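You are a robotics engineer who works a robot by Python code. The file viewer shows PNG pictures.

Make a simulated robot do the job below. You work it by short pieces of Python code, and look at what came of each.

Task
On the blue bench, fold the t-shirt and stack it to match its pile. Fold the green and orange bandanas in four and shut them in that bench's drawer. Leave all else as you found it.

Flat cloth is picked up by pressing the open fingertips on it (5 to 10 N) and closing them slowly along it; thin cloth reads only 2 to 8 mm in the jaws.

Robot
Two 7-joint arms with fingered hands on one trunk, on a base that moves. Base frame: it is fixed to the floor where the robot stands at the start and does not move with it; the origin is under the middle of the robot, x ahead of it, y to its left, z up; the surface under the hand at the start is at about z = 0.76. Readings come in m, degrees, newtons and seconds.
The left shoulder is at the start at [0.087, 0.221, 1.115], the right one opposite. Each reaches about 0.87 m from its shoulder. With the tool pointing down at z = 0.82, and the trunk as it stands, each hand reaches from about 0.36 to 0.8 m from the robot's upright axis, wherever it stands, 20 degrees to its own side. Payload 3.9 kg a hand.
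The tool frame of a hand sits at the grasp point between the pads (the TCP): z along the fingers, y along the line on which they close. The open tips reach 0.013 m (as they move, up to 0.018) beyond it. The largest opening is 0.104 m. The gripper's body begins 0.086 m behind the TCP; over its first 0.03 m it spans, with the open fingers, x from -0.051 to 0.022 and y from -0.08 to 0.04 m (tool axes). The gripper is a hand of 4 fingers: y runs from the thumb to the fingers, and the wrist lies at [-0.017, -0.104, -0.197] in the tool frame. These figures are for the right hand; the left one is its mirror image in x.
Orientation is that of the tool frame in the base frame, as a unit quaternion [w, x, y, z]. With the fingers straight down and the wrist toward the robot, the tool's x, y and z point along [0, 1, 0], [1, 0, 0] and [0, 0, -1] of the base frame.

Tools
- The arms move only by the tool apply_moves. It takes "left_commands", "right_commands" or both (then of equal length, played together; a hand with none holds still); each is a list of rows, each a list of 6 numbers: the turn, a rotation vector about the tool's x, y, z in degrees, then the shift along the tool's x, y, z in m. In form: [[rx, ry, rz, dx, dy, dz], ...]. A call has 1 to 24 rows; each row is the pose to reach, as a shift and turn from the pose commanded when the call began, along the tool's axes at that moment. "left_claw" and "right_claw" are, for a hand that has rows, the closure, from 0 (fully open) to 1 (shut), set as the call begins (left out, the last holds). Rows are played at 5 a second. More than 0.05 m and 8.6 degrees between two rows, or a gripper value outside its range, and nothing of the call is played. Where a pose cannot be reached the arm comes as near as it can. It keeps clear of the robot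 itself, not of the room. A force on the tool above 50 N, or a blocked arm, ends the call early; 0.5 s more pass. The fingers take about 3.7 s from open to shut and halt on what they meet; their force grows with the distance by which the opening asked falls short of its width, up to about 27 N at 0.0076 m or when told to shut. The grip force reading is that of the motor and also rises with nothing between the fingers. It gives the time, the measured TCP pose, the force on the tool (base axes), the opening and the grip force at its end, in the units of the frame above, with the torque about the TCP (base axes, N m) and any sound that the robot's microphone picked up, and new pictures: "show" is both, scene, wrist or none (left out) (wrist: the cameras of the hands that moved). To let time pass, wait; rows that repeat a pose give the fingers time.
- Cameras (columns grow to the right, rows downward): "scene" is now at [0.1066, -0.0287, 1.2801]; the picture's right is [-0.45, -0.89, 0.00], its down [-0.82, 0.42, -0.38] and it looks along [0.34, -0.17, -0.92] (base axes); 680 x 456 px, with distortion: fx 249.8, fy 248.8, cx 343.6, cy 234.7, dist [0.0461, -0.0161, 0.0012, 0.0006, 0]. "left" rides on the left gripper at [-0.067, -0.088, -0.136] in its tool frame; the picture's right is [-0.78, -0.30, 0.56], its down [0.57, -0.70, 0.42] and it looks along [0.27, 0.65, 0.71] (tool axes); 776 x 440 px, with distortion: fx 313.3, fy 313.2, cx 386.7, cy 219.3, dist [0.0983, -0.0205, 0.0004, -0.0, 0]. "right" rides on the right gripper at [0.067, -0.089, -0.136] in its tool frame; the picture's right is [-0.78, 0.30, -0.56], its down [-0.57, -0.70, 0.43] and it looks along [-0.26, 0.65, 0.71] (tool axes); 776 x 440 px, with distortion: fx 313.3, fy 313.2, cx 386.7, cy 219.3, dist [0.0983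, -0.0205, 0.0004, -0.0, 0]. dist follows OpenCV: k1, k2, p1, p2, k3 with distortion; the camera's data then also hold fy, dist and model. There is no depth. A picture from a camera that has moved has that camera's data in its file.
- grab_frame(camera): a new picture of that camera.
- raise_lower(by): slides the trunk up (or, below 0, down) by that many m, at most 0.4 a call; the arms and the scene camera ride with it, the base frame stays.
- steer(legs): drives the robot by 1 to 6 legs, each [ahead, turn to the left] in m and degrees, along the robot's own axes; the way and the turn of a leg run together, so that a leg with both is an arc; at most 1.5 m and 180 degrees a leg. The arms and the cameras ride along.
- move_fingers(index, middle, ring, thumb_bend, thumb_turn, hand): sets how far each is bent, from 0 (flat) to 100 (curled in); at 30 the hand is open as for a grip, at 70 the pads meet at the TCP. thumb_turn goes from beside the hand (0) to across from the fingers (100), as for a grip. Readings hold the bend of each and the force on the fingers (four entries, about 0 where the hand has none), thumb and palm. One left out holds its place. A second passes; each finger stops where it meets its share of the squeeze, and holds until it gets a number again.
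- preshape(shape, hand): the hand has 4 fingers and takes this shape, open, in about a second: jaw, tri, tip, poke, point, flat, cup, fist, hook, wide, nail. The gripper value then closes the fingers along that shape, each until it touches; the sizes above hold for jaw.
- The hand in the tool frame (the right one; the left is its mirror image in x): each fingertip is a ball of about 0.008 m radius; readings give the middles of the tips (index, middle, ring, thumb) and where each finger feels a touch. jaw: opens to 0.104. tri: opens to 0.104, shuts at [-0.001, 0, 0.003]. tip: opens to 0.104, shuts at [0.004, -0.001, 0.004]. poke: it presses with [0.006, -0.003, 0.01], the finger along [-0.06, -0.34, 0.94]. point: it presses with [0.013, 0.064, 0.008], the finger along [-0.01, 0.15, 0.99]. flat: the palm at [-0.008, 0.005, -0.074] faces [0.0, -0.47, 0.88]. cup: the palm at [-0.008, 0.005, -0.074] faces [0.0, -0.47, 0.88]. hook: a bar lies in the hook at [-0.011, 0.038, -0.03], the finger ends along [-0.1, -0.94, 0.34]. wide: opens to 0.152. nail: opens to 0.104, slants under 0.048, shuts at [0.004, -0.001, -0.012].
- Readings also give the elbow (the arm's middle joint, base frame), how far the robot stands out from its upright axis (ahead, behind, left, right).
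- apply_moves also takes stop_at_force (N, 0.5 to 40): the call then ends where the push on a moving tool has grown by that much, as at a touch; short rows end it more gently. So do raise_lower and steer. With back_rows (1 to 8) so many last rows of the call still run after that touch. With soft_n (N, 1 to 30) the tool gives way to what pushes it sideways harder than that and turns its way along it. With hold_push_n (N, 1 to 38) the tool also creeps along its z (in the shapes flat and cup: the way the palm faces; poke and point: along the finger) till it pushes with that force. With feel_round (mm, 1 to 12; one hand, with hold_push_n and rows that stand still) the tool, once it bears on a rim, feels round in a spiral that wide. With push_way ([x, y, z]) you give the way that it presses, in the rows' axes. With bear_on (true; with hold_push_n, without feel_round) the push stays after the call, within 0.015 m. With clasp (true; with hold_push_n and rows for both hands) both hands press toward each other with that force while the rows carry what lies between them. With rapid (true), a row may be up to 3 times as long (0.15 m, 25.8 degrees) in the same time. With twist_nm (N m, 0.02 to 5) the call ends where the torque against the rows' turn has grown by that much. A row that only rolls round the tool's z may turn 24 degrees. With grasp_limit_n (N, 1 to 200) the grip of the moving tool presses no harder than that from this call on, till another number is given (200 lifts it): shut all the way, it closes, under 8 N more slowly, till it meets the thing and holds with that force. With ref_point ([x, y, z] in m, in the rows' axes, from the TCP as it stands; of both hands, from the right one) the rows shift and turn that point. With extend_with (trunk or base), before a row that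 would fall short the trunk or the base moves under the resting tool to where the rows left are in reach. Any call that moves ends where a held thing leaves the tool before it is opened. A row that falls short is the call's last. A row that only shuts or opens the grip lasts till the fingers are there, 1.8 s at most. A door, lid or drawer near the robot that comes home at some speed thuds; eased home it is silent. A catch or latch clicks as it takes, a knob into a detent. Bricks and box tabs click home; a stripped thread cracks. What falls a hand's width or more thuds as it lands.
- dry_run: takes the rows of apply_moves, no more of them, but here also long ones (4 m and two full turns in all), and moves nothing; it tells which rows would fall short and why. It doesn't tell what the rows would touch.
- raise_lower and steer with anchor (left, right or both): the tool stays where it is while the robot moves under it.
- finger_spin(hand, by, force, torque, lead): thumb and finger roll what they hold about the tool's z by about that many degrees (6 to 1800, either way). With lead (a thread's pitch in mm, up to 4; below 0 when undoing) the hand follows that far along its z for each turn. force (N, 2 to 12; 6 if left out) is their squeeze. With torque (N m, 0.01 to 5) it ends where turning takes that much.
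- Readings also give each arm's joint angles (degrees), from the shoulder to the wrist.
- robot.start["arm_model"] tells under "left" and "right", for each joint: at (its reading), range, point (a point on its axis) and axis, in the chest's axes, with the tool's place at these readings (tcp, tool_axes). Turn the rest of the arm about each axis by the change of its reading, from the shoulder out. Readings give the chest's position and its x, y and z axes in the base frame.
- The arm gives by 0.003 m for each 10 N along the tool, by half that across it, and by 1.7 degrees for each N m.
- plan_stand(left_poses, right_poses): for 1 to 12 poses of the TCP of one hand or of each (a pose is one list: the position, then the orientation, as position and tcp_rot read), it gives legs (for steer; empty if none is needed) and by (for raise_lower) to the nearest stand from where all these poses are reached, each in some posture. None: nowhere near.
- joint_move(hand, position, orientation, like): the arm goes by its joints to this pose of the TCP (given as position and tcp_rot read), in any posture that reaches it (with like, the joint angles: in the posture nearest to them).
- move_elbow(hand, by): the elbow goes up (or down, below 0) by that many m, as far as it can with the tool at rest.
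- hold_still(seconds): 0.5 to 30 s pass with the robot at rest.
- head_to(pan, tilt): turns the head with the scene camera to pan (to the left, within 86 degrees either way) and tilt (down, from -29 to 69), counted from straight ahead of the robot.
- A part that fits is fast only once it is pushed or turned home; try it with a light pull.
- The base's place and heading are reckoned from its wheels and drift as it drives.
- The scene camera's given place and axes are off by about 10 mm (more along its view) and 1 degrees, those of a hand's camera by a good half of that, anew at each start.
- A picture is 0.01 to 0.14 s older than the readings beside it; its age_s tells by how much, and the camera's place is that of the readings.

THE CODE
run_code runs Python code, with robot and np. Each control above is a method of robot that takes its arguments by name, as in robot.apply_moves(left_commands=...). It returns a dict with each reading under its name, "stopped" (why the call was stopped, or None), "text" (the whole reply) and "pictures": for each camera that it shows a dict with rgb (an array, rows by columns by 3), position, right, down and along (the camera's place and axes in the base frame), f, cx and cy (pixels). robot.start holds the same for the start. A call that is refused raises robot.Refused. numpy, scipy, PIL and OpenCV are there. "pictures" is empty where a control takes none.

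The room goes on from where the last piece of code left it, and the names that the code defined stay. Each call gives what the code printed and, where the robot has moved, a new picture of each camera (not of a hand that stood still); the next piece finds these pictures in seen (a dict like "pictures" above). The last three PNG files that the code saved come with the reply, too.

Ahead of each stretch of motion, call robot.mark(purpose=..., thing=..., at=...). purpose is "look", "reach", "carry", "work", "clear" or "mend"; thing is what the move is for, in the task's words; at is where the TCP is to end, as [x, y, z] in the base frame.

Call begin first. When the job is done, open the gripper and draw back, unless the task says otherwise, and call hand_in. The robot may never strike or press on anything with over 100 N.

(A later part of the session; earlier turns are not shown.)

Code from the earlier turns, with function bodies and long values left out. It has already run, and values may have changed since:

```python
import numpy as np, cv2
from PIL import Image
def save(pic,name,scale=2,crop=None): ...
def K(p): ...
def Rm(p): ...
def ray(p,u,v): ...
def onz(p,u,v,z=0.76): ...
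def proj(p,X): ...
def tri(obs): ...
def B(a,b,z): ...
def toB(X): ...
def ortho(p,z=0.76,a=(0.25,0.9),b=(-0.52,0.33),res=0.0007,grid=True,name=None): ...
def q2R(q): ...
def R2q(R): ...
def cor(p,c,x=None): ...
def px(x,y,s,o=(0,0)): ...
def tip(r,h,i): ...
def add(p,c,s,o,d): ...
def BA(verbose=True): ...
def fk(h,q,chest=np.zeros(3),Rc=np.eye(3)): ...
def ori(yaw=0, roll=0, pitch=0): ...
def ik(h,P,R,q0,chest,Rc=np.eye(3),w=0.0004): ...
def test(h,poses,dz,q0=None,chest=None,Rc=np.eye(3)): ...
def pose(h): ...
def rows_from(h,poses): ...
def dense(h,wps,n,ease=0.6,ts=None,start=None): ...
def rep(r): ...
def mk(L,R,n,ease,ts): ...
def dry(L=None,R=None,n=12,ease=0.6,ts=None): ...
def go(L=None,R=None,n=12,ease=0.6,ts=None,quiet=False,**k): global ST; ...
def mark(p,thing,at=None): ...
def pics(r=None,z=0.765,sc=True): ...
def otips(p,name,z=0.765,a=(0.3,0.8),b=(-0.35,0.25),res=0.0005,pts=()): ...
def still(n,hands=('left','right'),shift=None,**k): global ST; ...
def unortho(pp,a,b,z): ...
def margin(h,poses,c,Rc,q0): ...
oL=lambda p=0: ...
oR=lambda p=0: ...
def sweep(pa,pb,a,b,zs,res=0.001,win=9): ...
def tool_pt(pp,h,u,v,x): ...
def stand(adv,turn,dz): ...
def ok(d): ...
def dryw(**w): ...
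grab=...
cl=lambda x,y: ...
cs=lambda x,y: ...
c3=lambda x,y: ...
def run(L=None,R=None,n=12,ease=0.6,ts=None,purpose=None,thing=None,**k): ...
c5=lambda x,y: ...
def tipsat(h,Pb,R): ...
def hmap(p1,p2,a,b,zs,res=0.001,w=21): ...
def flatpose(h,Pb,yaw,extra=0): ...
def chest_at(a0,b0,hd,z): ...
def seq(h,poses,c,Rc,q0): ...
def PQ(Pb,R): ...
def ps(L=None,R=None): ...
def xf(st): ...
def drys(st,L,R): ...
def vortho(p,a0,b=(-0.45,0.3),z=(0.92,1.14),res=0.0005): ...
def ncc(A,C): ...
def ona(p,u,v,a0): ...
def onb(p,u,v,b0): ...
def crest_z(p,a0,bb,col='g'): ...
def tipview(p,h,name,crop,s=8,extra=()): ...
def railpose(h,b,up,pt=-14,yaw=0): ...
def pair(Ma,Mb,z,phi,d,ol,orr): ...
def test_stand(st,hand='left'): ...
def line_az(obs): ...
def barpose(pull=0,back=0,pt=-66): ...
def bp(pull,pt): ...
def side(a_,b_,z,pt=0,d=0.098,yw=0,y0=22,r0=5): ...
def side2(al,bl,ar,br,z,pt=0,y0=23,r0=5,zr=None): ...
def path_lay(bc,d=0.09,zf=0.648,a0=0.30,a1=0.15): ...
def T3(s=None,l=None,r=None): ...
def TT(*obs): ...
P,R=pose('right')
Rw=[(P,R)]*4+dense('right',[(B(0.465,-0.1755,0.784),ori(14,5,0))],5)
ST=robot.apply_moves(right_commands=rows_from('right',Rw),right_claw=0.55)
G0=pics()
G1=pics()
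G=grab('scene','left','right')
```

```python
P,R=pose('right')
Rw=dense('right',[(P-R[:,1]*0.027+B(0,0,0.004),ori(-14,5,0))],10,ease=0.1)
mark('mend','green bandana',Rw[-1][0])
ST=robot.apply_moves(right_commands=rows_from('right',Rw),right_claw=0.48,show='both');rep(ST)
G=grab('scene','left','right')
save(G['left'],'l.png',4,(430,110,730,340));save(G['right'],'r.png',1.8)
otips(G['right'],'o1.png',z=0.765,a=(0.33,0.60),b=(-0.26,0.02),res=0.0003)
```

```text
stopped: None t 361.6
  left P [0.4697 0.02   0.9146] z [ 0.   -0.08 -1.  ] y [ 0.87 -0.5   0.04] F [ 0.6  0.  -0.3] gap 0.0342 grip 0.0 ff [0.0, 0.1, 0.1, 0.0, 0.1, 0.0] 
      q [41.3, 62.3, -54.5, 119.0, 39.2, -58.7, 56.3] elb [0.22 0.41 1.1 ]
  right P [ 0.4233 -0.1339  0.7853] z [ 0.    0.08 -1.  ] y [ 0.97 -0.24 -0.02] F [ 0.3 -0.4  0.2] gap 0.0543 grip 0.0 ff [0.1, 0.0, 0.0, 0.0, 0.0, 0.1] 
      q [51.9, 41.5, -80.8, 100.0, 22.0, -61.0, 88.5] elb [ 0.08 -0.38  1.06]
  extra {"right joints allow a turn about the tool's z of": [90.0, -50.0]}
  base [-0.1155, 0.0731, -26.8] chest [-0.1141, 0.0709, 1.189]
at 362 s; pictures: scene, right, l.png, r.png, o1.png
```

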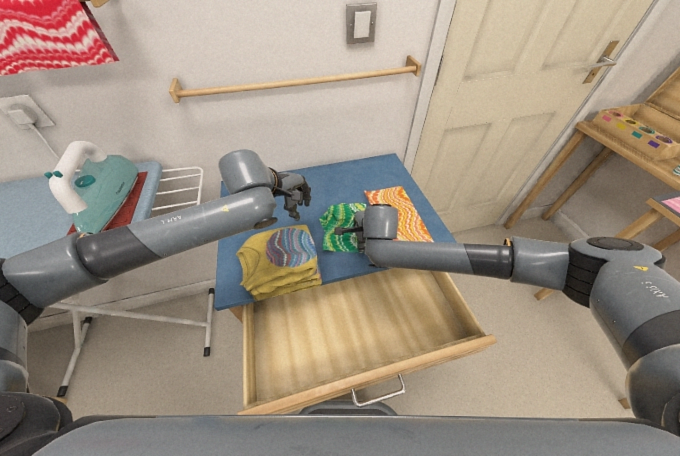

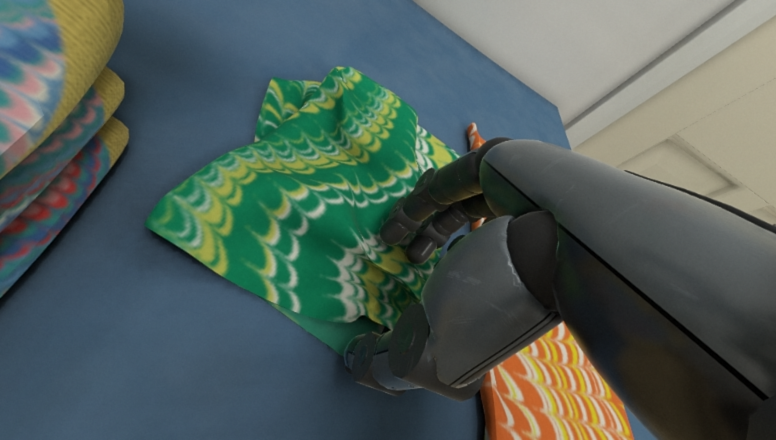

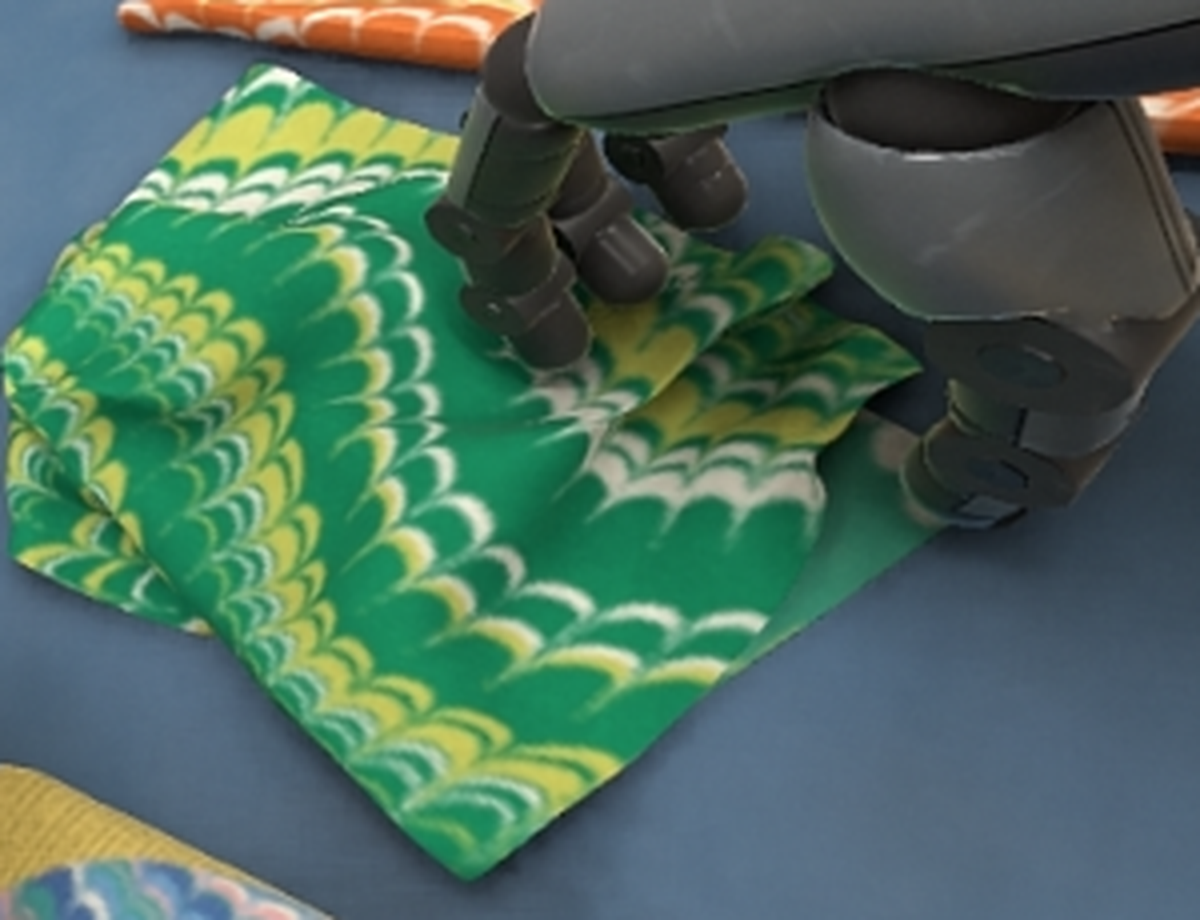

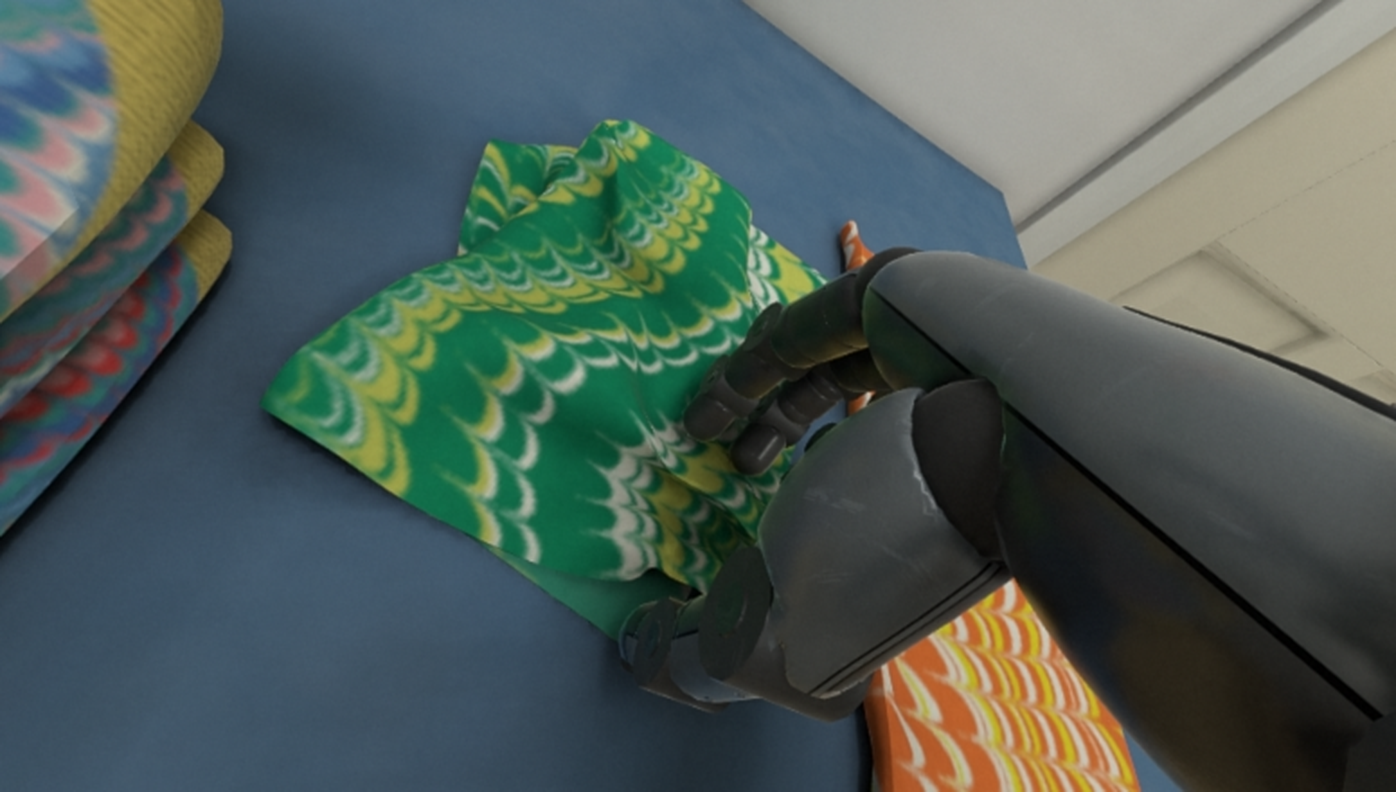

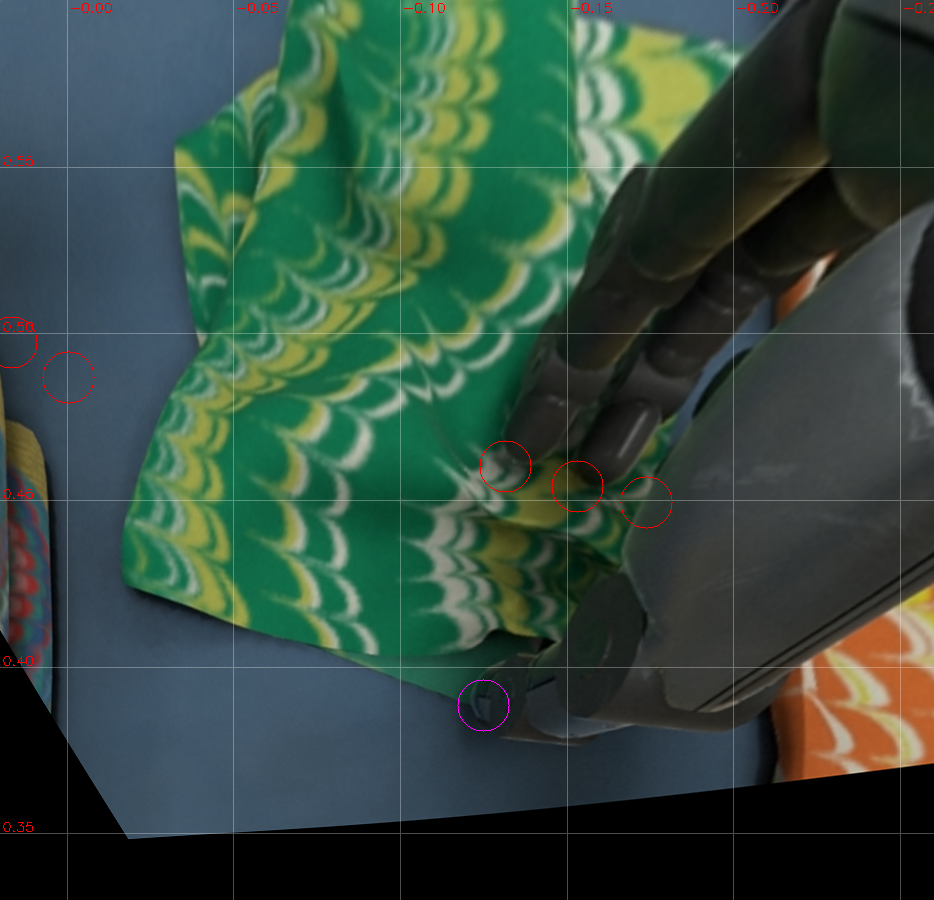

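```python
S_,L_,R_=G['scene'],G['left'],G['right']
o4=(430,110)
for z in (0.768,0.775,0.782): print('outer corner',z,toB(onz(L_,*px(921,371,4,o4),z)).round(3))
print('hem kink',TT((L_,*px(822,450,4,o4)),(R_,*px(650,570,1.8))))
print('fold corner',TT((L_,*px(470,882,4,o4)),(R_,*px(261,405,1.8))))
for q in [(872,408),(925,432),(945,530),(740,670)]: print('inner',toB(onz(L_,*px(*q,4,o4),0.765)).round(3))
for q in [(490,550),(615,637),(690,590)]: print('inner R',toB(onz(R_,*px(*q,1.8),0.765)).round(3))
otips(L_,'o1.png',z=0.765,a=(0.35,0.52),b=(-0.22,0.0),res=0.00025)
save(R_,'r.png',7,(300,260,450,400))
```

```text
outer corner 0.768 [ 0.402 -0.156  0.768]
outer corner 0.775 [ 0.401 -0.152  0.775]
outer corner 0.782 [ 0.4   -0.147  0.782]
hem kink (array([ 0.403, -0.118,  0.793]), array([0.0025, 0.0025]))
fold corner (array([ 0.42 , -0.02 ,  0.777]), array([0.0002, 0.0002]))
inner [ 0.406 -0.147  0.765]
inner [ 0.397 -0.145  0.765]
inner [ 0.387 -0.125  0.765]
inner [ 0.403 -0.085  0.765]
inner R [ 0.404 -0.08   0.765]
inner R [ 0.39  -0.12   0.765]
inner R [ 0.408 -0.142  0.765]
at 362 s; pictures: o1.png, r.png
```

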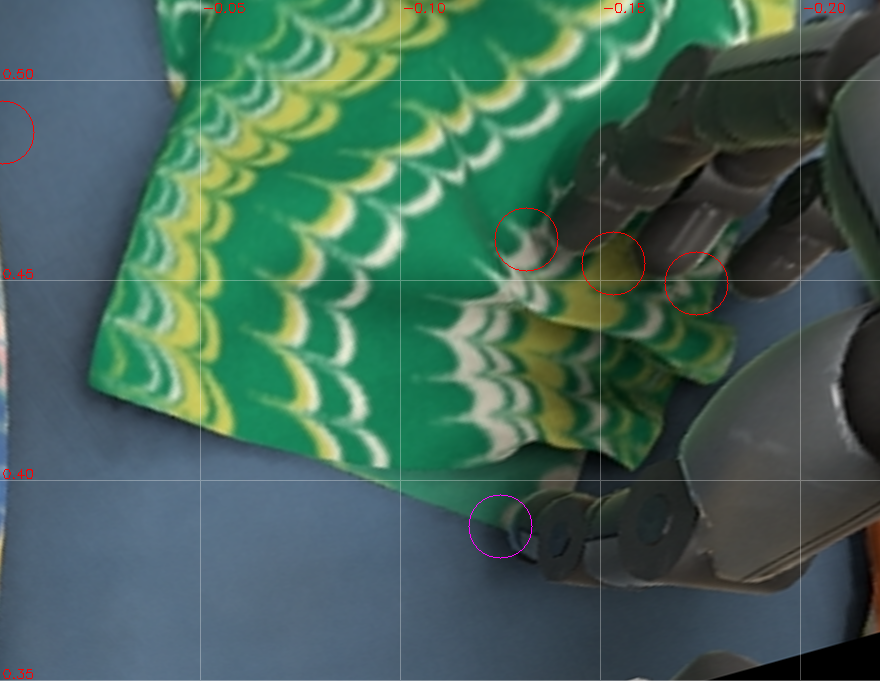

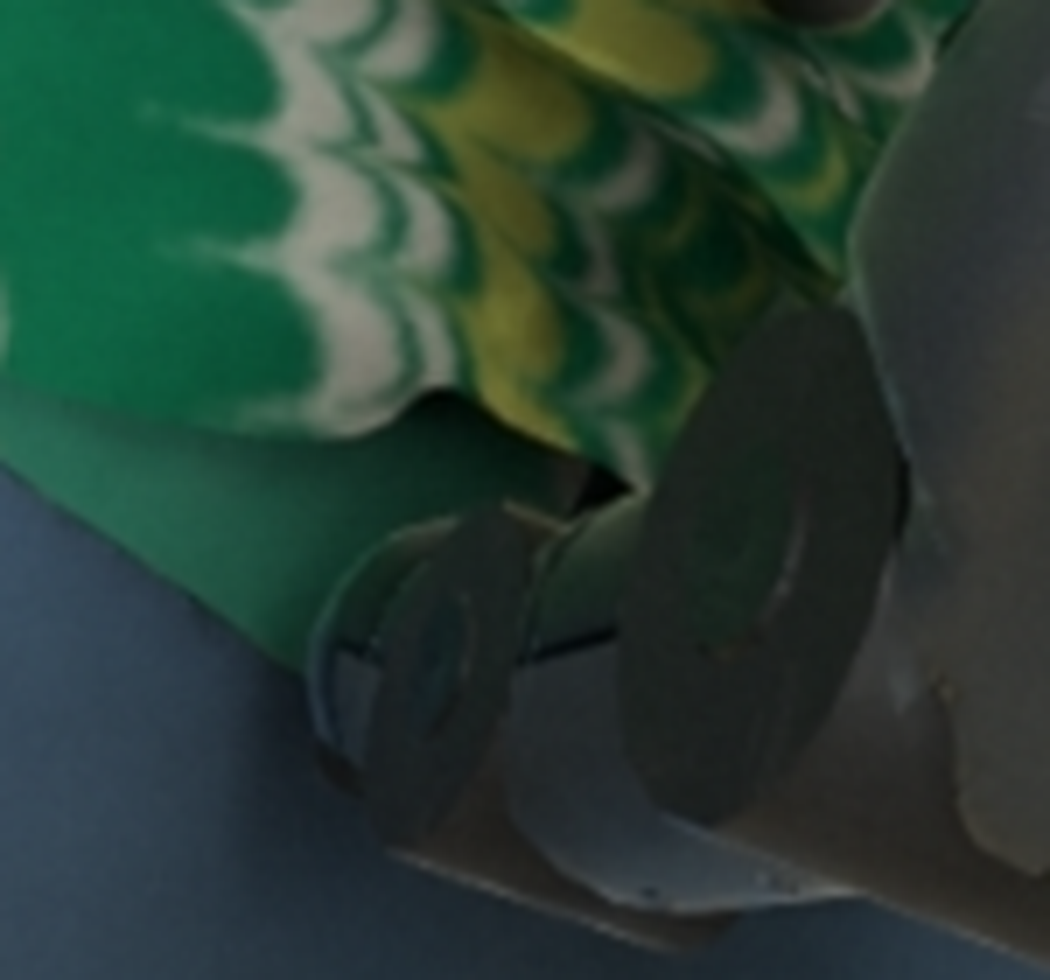

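```python
mark('mend','green bandana',B(0.431,-0.129,0.775))
still(7,hands=('right',),shift={'right':B(0.008,0.005,-0.005)},_m=2,hold_push_n=7,show='wrist')
G0=grab('left','right')
print([toB(tip(ST,'right',i)).round(3) for i in range(4)])
still(10,hands=('right',),hold_push_n=7,right_claw=1,show='wrist')
G1=grab('left','right')
print(ST['right_fingertips'],ST['right_bend'])
up=lambda im,s:cv2.resize(im,None,fx=s,fy=s,interpolation=cv2.INTER_CUBIC)
Image.fromarray(np.hstack([up(g['right']['rgb'][200:410,240:470],3.3) for g in (G0,G1)])).save('r.png')
Image.fromarray(np.hstack([up(g['left']['rgb'][130:320,520:720],3.8) for g in (G0,G1)])).save('l.png')
```

```text
stopped: None t 363.2
  left P [0.4691 0.02   0.915 ] z [ 0.   -0.08 -1.  ] y [ 0.87 -0.5   0.05] F [ 0.8  0.2 -0.4] gap 0.0342 grip 0.1 ff [0.0, 0.1, 0.0, 0.0, 0.0, 0.1] 
      q [41.3, 62.3, -54.5, 119.0, 39.2, -58.7, 56.3] elb [0.22 0.41 1.1 ]
  right P [ 0.4316 -0.1274  0.7734] z [ 0.01  0.08 -1.  ] y [ 0.97 -0.24 -0.01] F [ 0.2 -1.2  6.1] gap 0.0543 grip 0.1 ff [0.0, 0.0, 0.1, 0.0, 0.1, 0.0] 
      q [51.6, 38.7, -81.3, 96.1, 20.7, -59.8, 88.7] elb [ 0.08 -0.37  1.06]
  extra {'left_mean force': [0.67, -0.1, -0.26], 'right_mean force': [0.21, -1.04, 5.02], "right joints allow a turn about the tool's z of": [90.0, -50.0]}
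  base [-0.1155, 0.0731, -26.8] chest [-0.1147, 0.0712, 1.1888]
[array([ 0.468, -0.125,  0.77 ]), array([ 0.462, -0.146,  0.77 ]), array([ 0.457, -0.168,  0.769]), array([ 0.397, -0.119,  0.771])]
stopped: None t 368.2
  left P [0.4692 0.0202 0.9151] z [ 0.   -0.08 -1.  ] y [ 0.87 -0.5   0.04] F [ 0.8  0.1 -0.2] gap 0.0342 grip 0.1 ff [0.1, 0.0, 0.0, 0.0, 0.0, 0.0] 
      q [41.3, 62.3, -54.5, 119.0, 39.2, -58.7, 56.3] elb [0.22 0.41 1.1 ]
  right P [ 0.4319 -0.127   0.7735] z [ 0.01  0.08 -1.  ] y [ 0.97 -0.24 -0.01] F [ 0.6 -0.2  6.8] gap 0.0 grip 27.4 ff [0.0, 0.0, 0.0, 0.0, 0.0, 0.0] 
      q [51.6, 38.7, -81.1, 96.0, 21.3, -59.6, 88.4] elb [ 0.08 -0.37  1.06]
  extra {'left_mean force': [0.68, -0.08, -0.31], 'right_mean force': [0.49, -0.29, 6.86], "right joints allow a turn about the tool's z of": [90.0, -50.0]}
  base [-0.1155, 0.0731, -26.8] chest [-0.1147, 0.0713, 1.1888]
[[0.0081, 0.0019, 0.004], [-0.0111, 0.0032, 0.0026], [-0.0285, -0.0008, 0.0008], [-0.002, -0.0113, 0.0027]] [70.0, 71.0, 72.0, 69.0, 100.0]
at 368 s; pictures: scene, right, r.png, l.png
```

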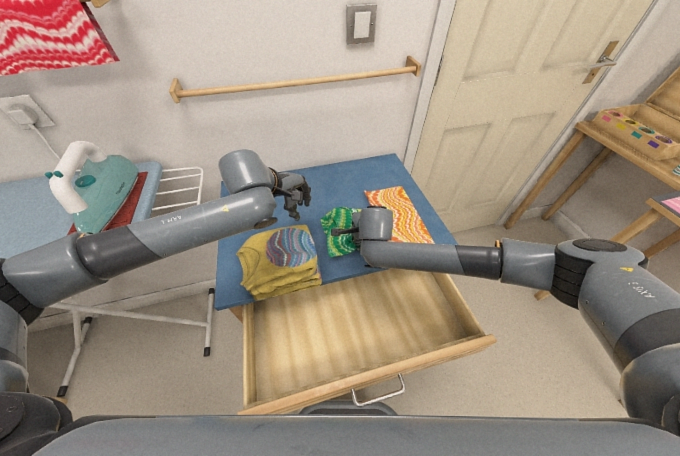

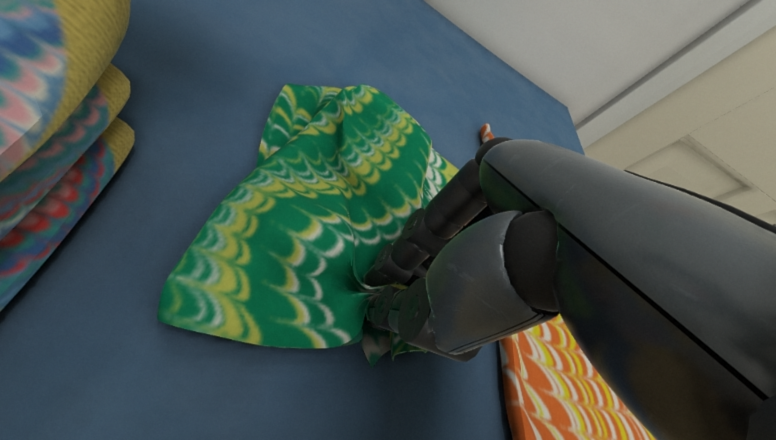

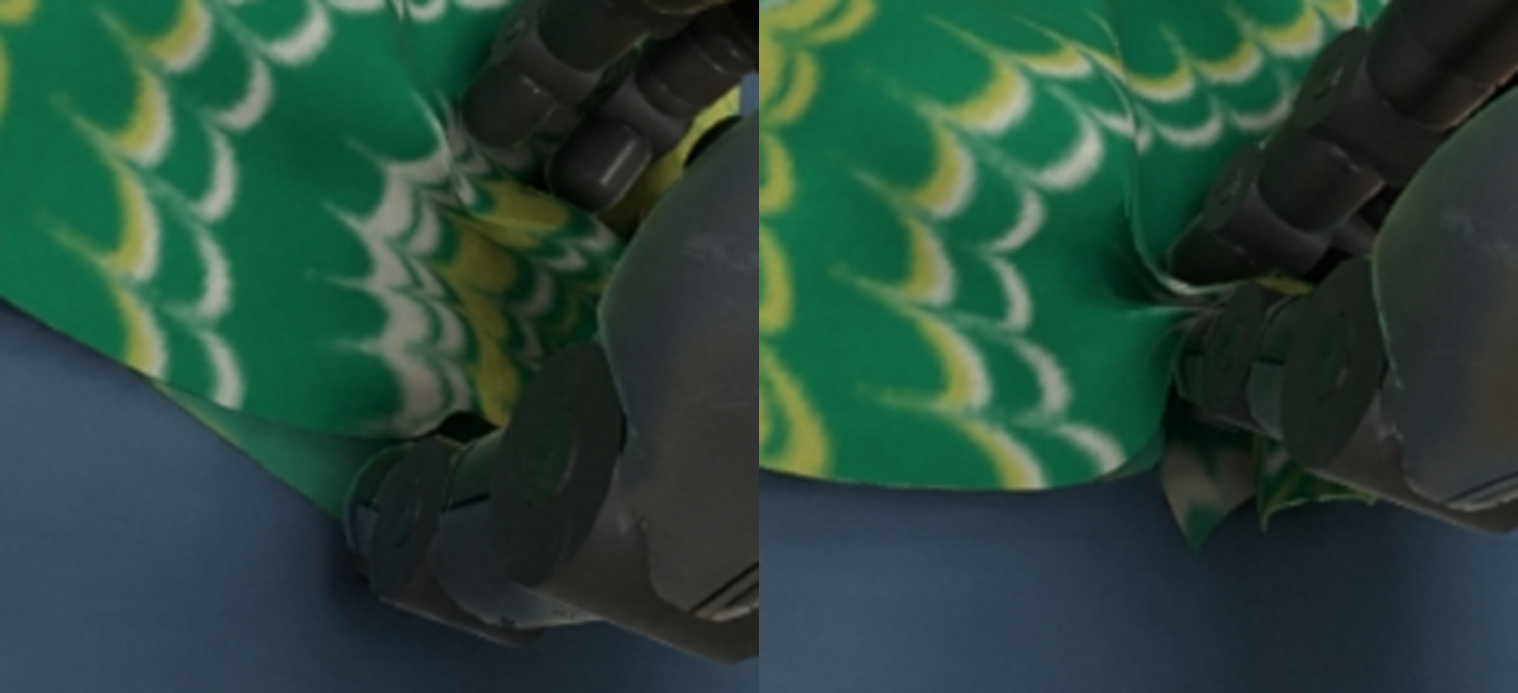

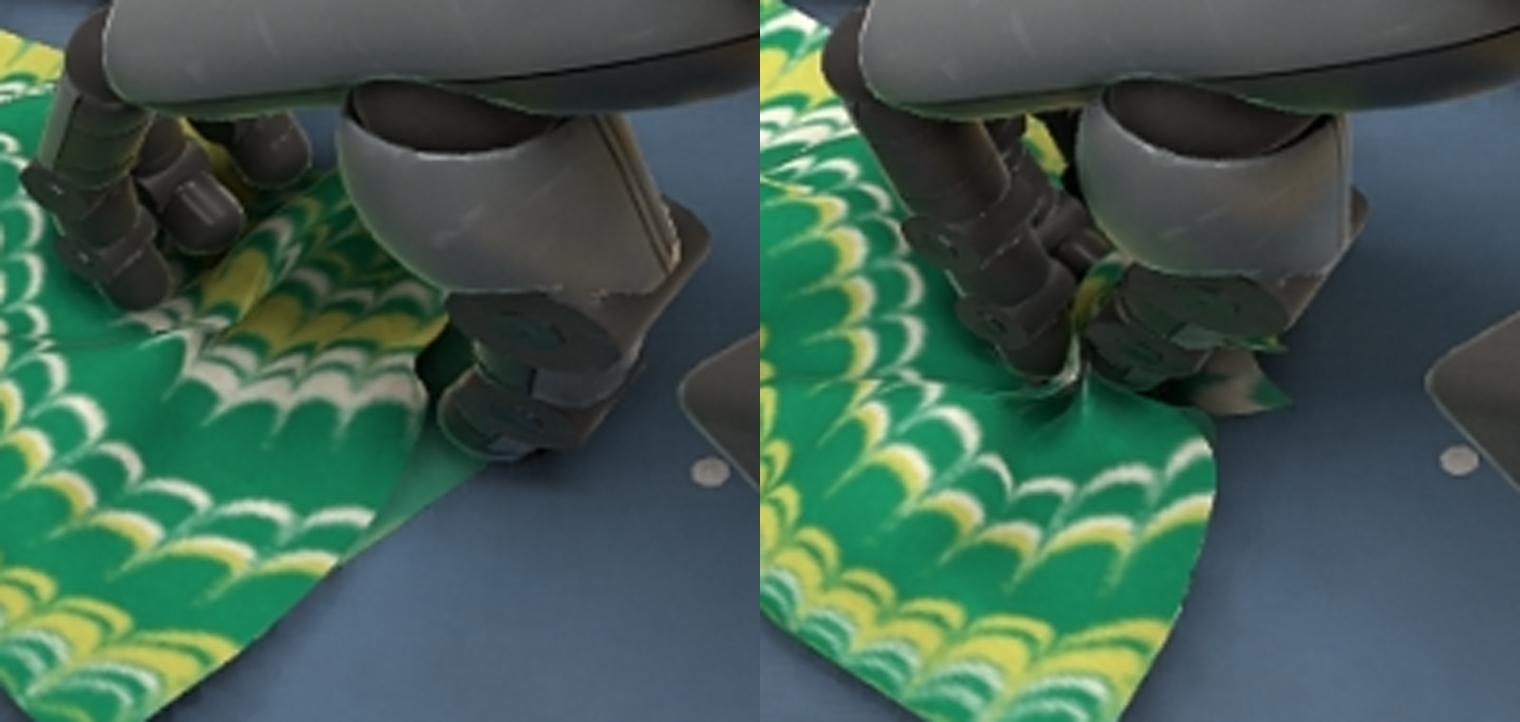

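```python
run(None,[(B(0.431,-0.132,0.80),ori(-10,5,0)),(B(0.425,-0.172,0.81),ori(18,5,0))],n=9,purpose='mend',thing='green bandana',show='both')
G=grab('scene','left','right')
save(G['left'],'l.png',4,(430,100,730,340));save(G['right'],'r.png',1.8)
a_=ortho(G['left'],0.77,(0.33,0.62),(-0.25,0.02),0.00036);b_=ortho(G['right'],0.77,(0.33,0.62),(-0.25,0.02),0.00036)
Image.fromarray(np.hstack([a_,b_])).save('o1.png')
```

```text
stopped: None t 372.1
  left P [0.4697 0.0199 0.9147] z [ 0.   -0.08 -1.  ] y [ 0.87 -0.5   0.04] F [ 0.6  0.2 -0.2] gap 0.0342 grip 0.0 ff [0.0, 0.0, 0.0, 0.0, 0.1, 0.0] 
      q [41.2, 62.3, -54.6, 118.9, 39.1, -58.6, 56.3] elb [0.22 0.41 1.1 ]
  right P [ 0.4241 -0.1728  0.8056] z [ 0.    0.09 -1.  ] y [0.95 0.31 0.03] F [ 0.4 -0.1  0.1] gap 0.0 grip 26.8 ff [0.1, 0.0, 0.1, 0.0, 0.1, 0.1] 
      q [58.6, 54.6, -85.8, 101.8, 41.1, -32.1, 52.4] elb [ 0.06 -0.42  1.12]
  extra {"right joints allow a turn about the tool's z of": [170.0, -20.0]}
  base [-0.1155, 0.0731, -26.8] chest [-0.1141, 0.0708, 1.1904]
at 372 s; pictures: scene, right, l.png, r.png, o1.png
```

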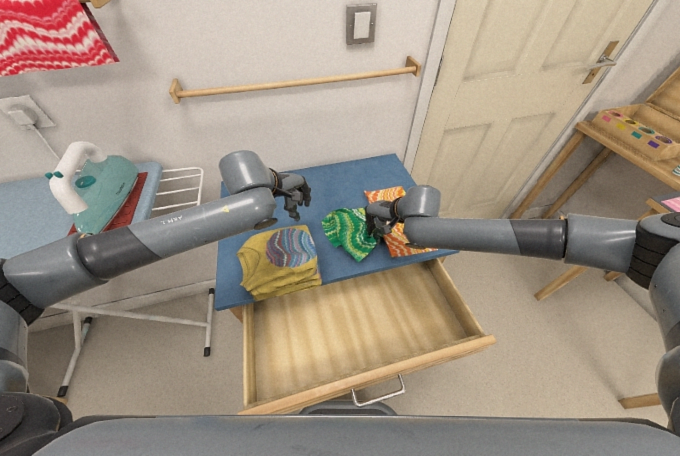

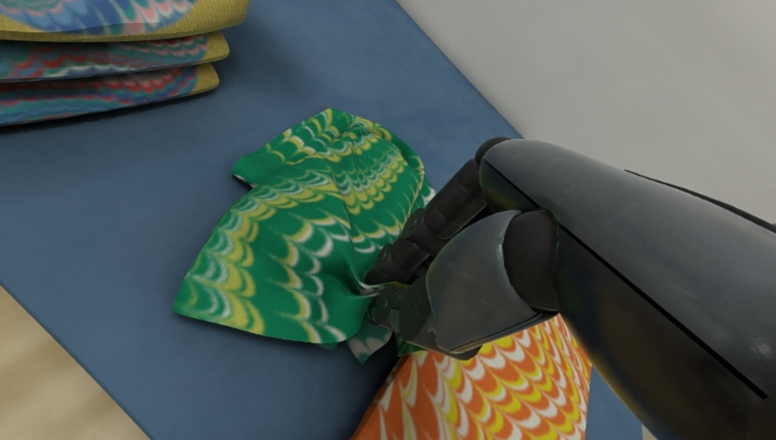

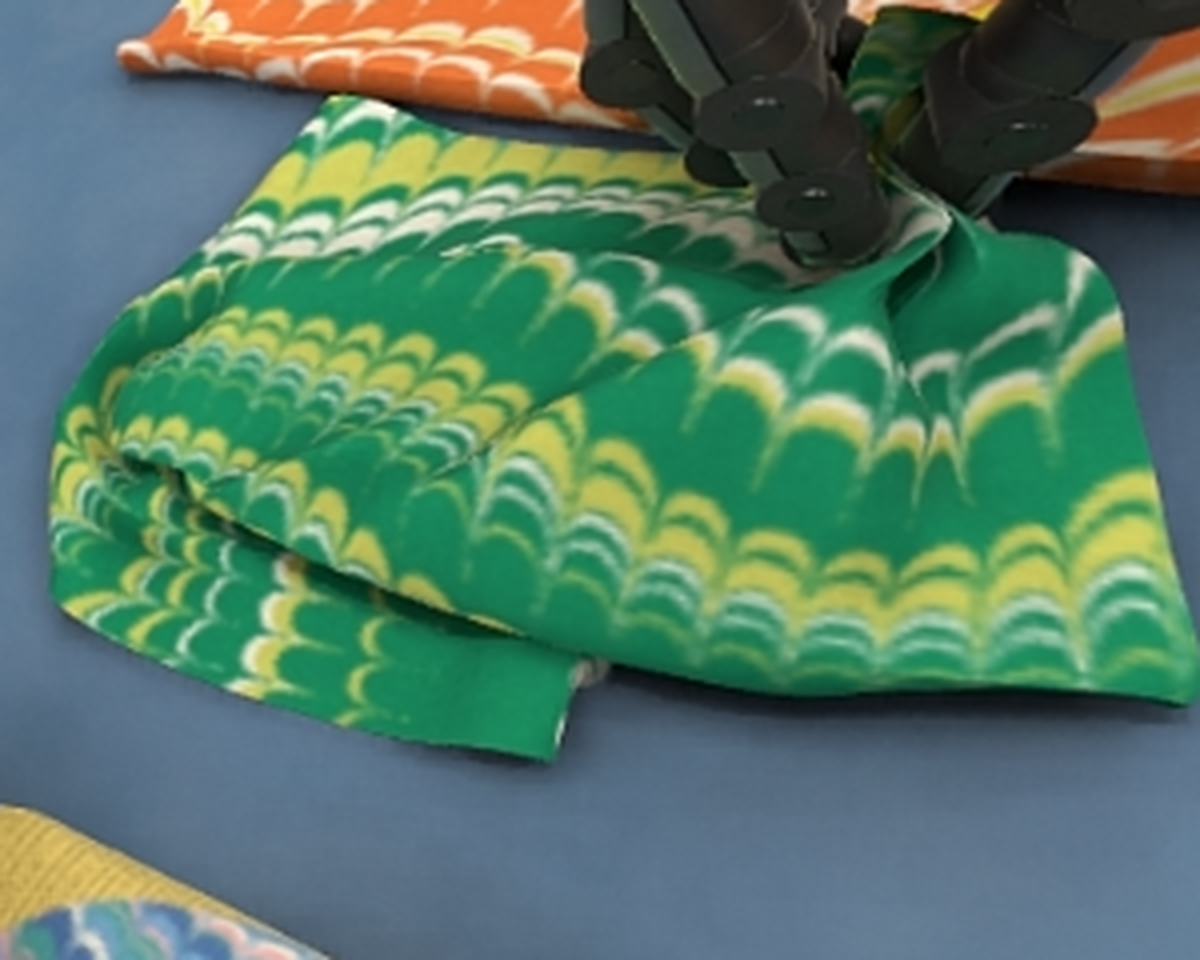

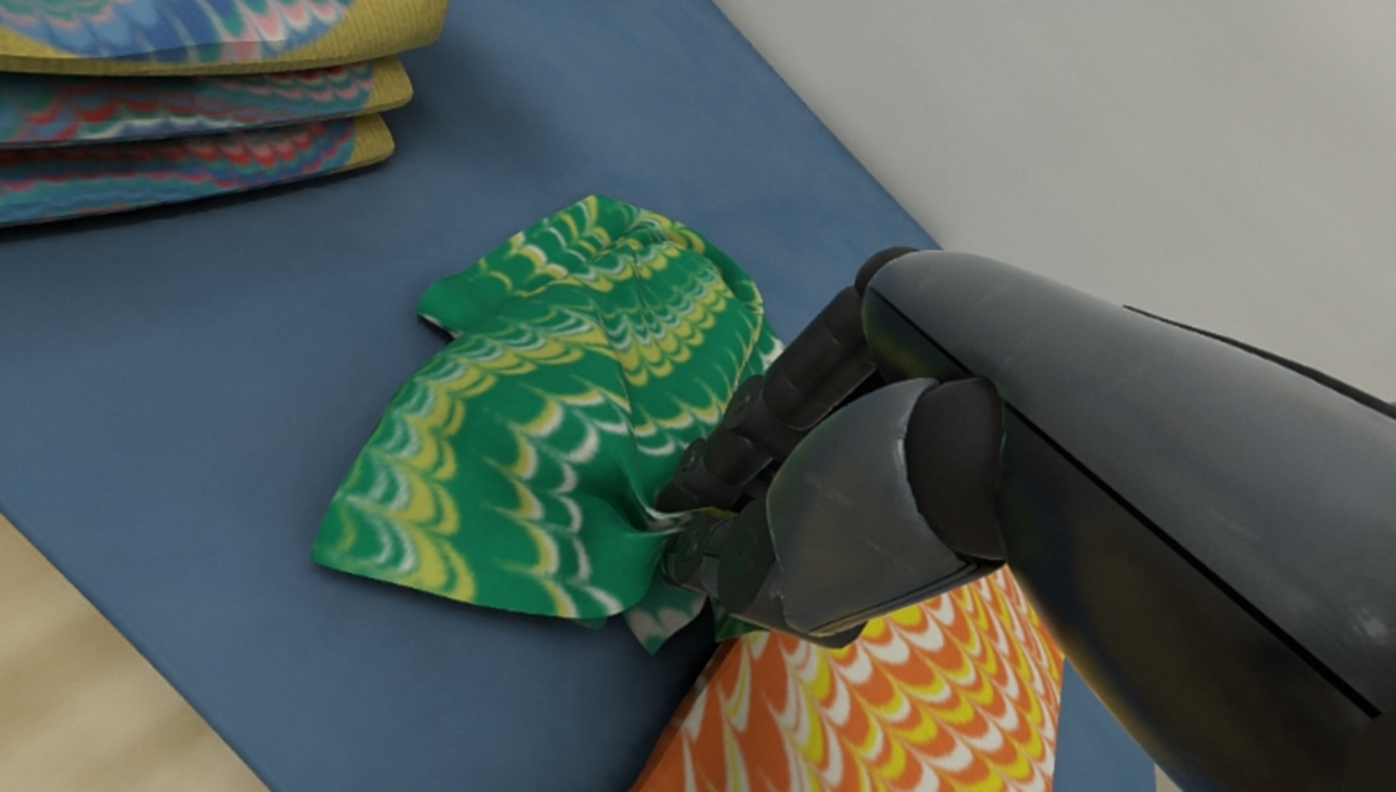

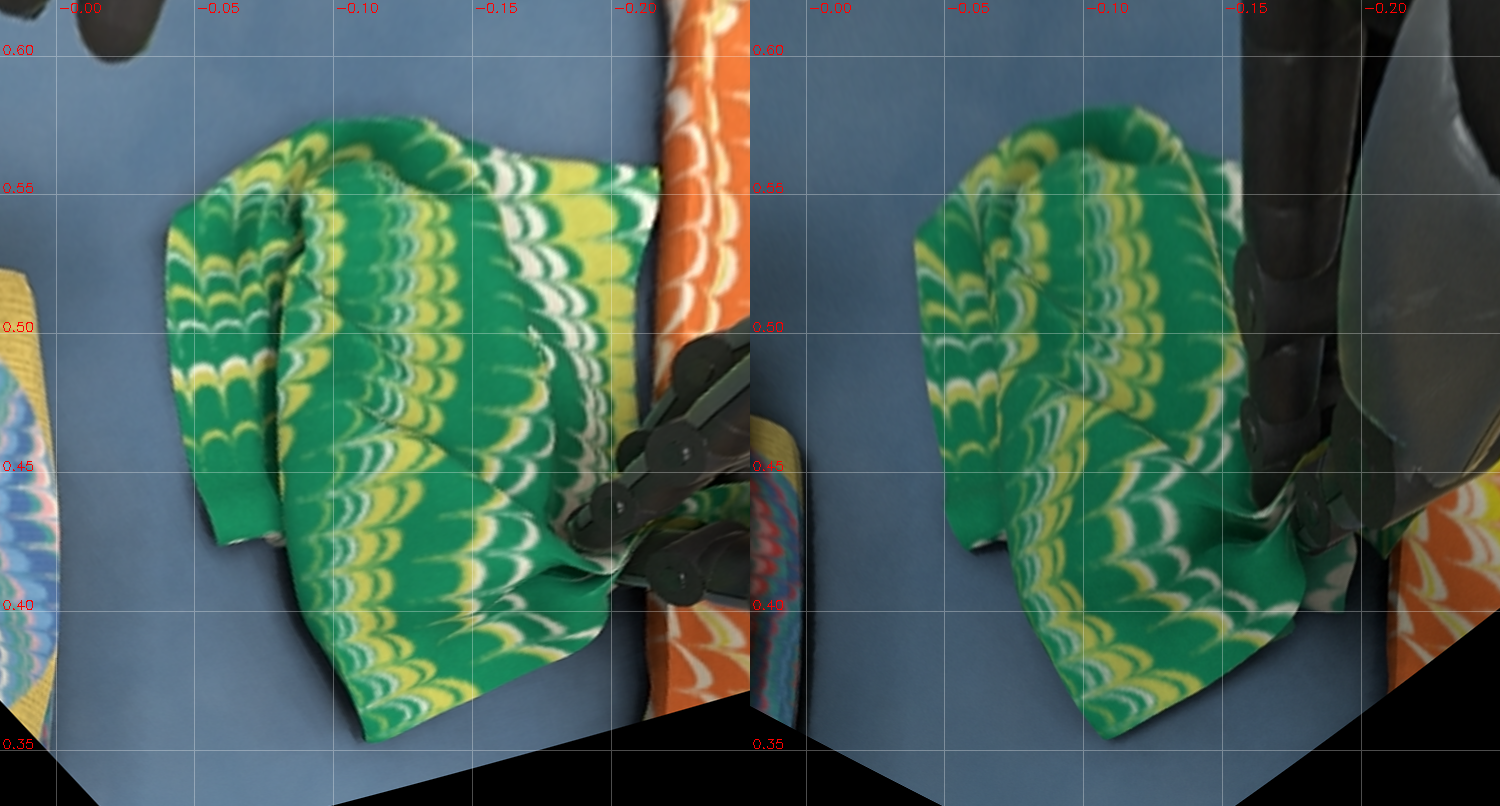

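```python
Lw=[(B(0.43,-0.02,0.90),ori(-24,-5,0)),(B(0.40,-0.075,0.845),ori(-18,-5,0))]
Rw=[(B(0.418,-0.178,0.803),ori(4,12,0)),(B(0.412,-0.182,0.797),ori(-3,18,0))]
run(Lw,Rw,n=10,purpose='mend',thing='green bandana',left_claw=0.58,show='both')
G=grab('scene','left','right')
save(G['left'],'l.png',1.8);save(G['right'],'r.png',1.8)
a_=ortho(G['left'],0.77,(0.31,0.60),(-0.25,0.02),0.00036);b_=ortho(G['right'],0.77,(0.31,0.60),(-0.25,0.02),0.00036)
Image.fromarray(np.hstack([a_,b_])).save('o1.png')
```

```text
stopped: None t 374.6
  left P [ 0.4003 -0.0753  0.8456] z [-0.   -0.09 -1.  ] y [ 0.95 -0.31  0.02] F [ 0.4  0.3 -0.2] gap 0.042 grip 0.0 ff [0.0, 0.1, 0.0, 0.0, 0.0, 0.0] 
      q [40.3, 40.9, -66.0, 113.3, 16.4, -73.7, 78.8] elb [0.23 0.33 1.03]
  right P [ 0.4126 -0.182   0.797 ] z [-0.01  0.31 -0.95] y [ 1.   -0.05 -0.02] F [ 0.4  0.1 -0.2] gap 0.0 grip 26.6 ff [0.0, 0.1, 0.1, 0.1, 0.1, 0.0] 
      q [47.5, 55.8, -76.5, 103.6, 35.1, -35.4, 73.0] elb [ 0.02 -0.43  1.09]
  extra {"left joints allow a turn about the tool's z of": [240.0, -60.0], "right joints allow a turn about the tool's z of": [50.0, -30.0]}
  base [-0.1155, 0.0731, -26.8] chest [-0.1142, 0.0708, 1.1898]
at 375 s; pictures: scene, right, left, l.png, r.png, o1.png
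```

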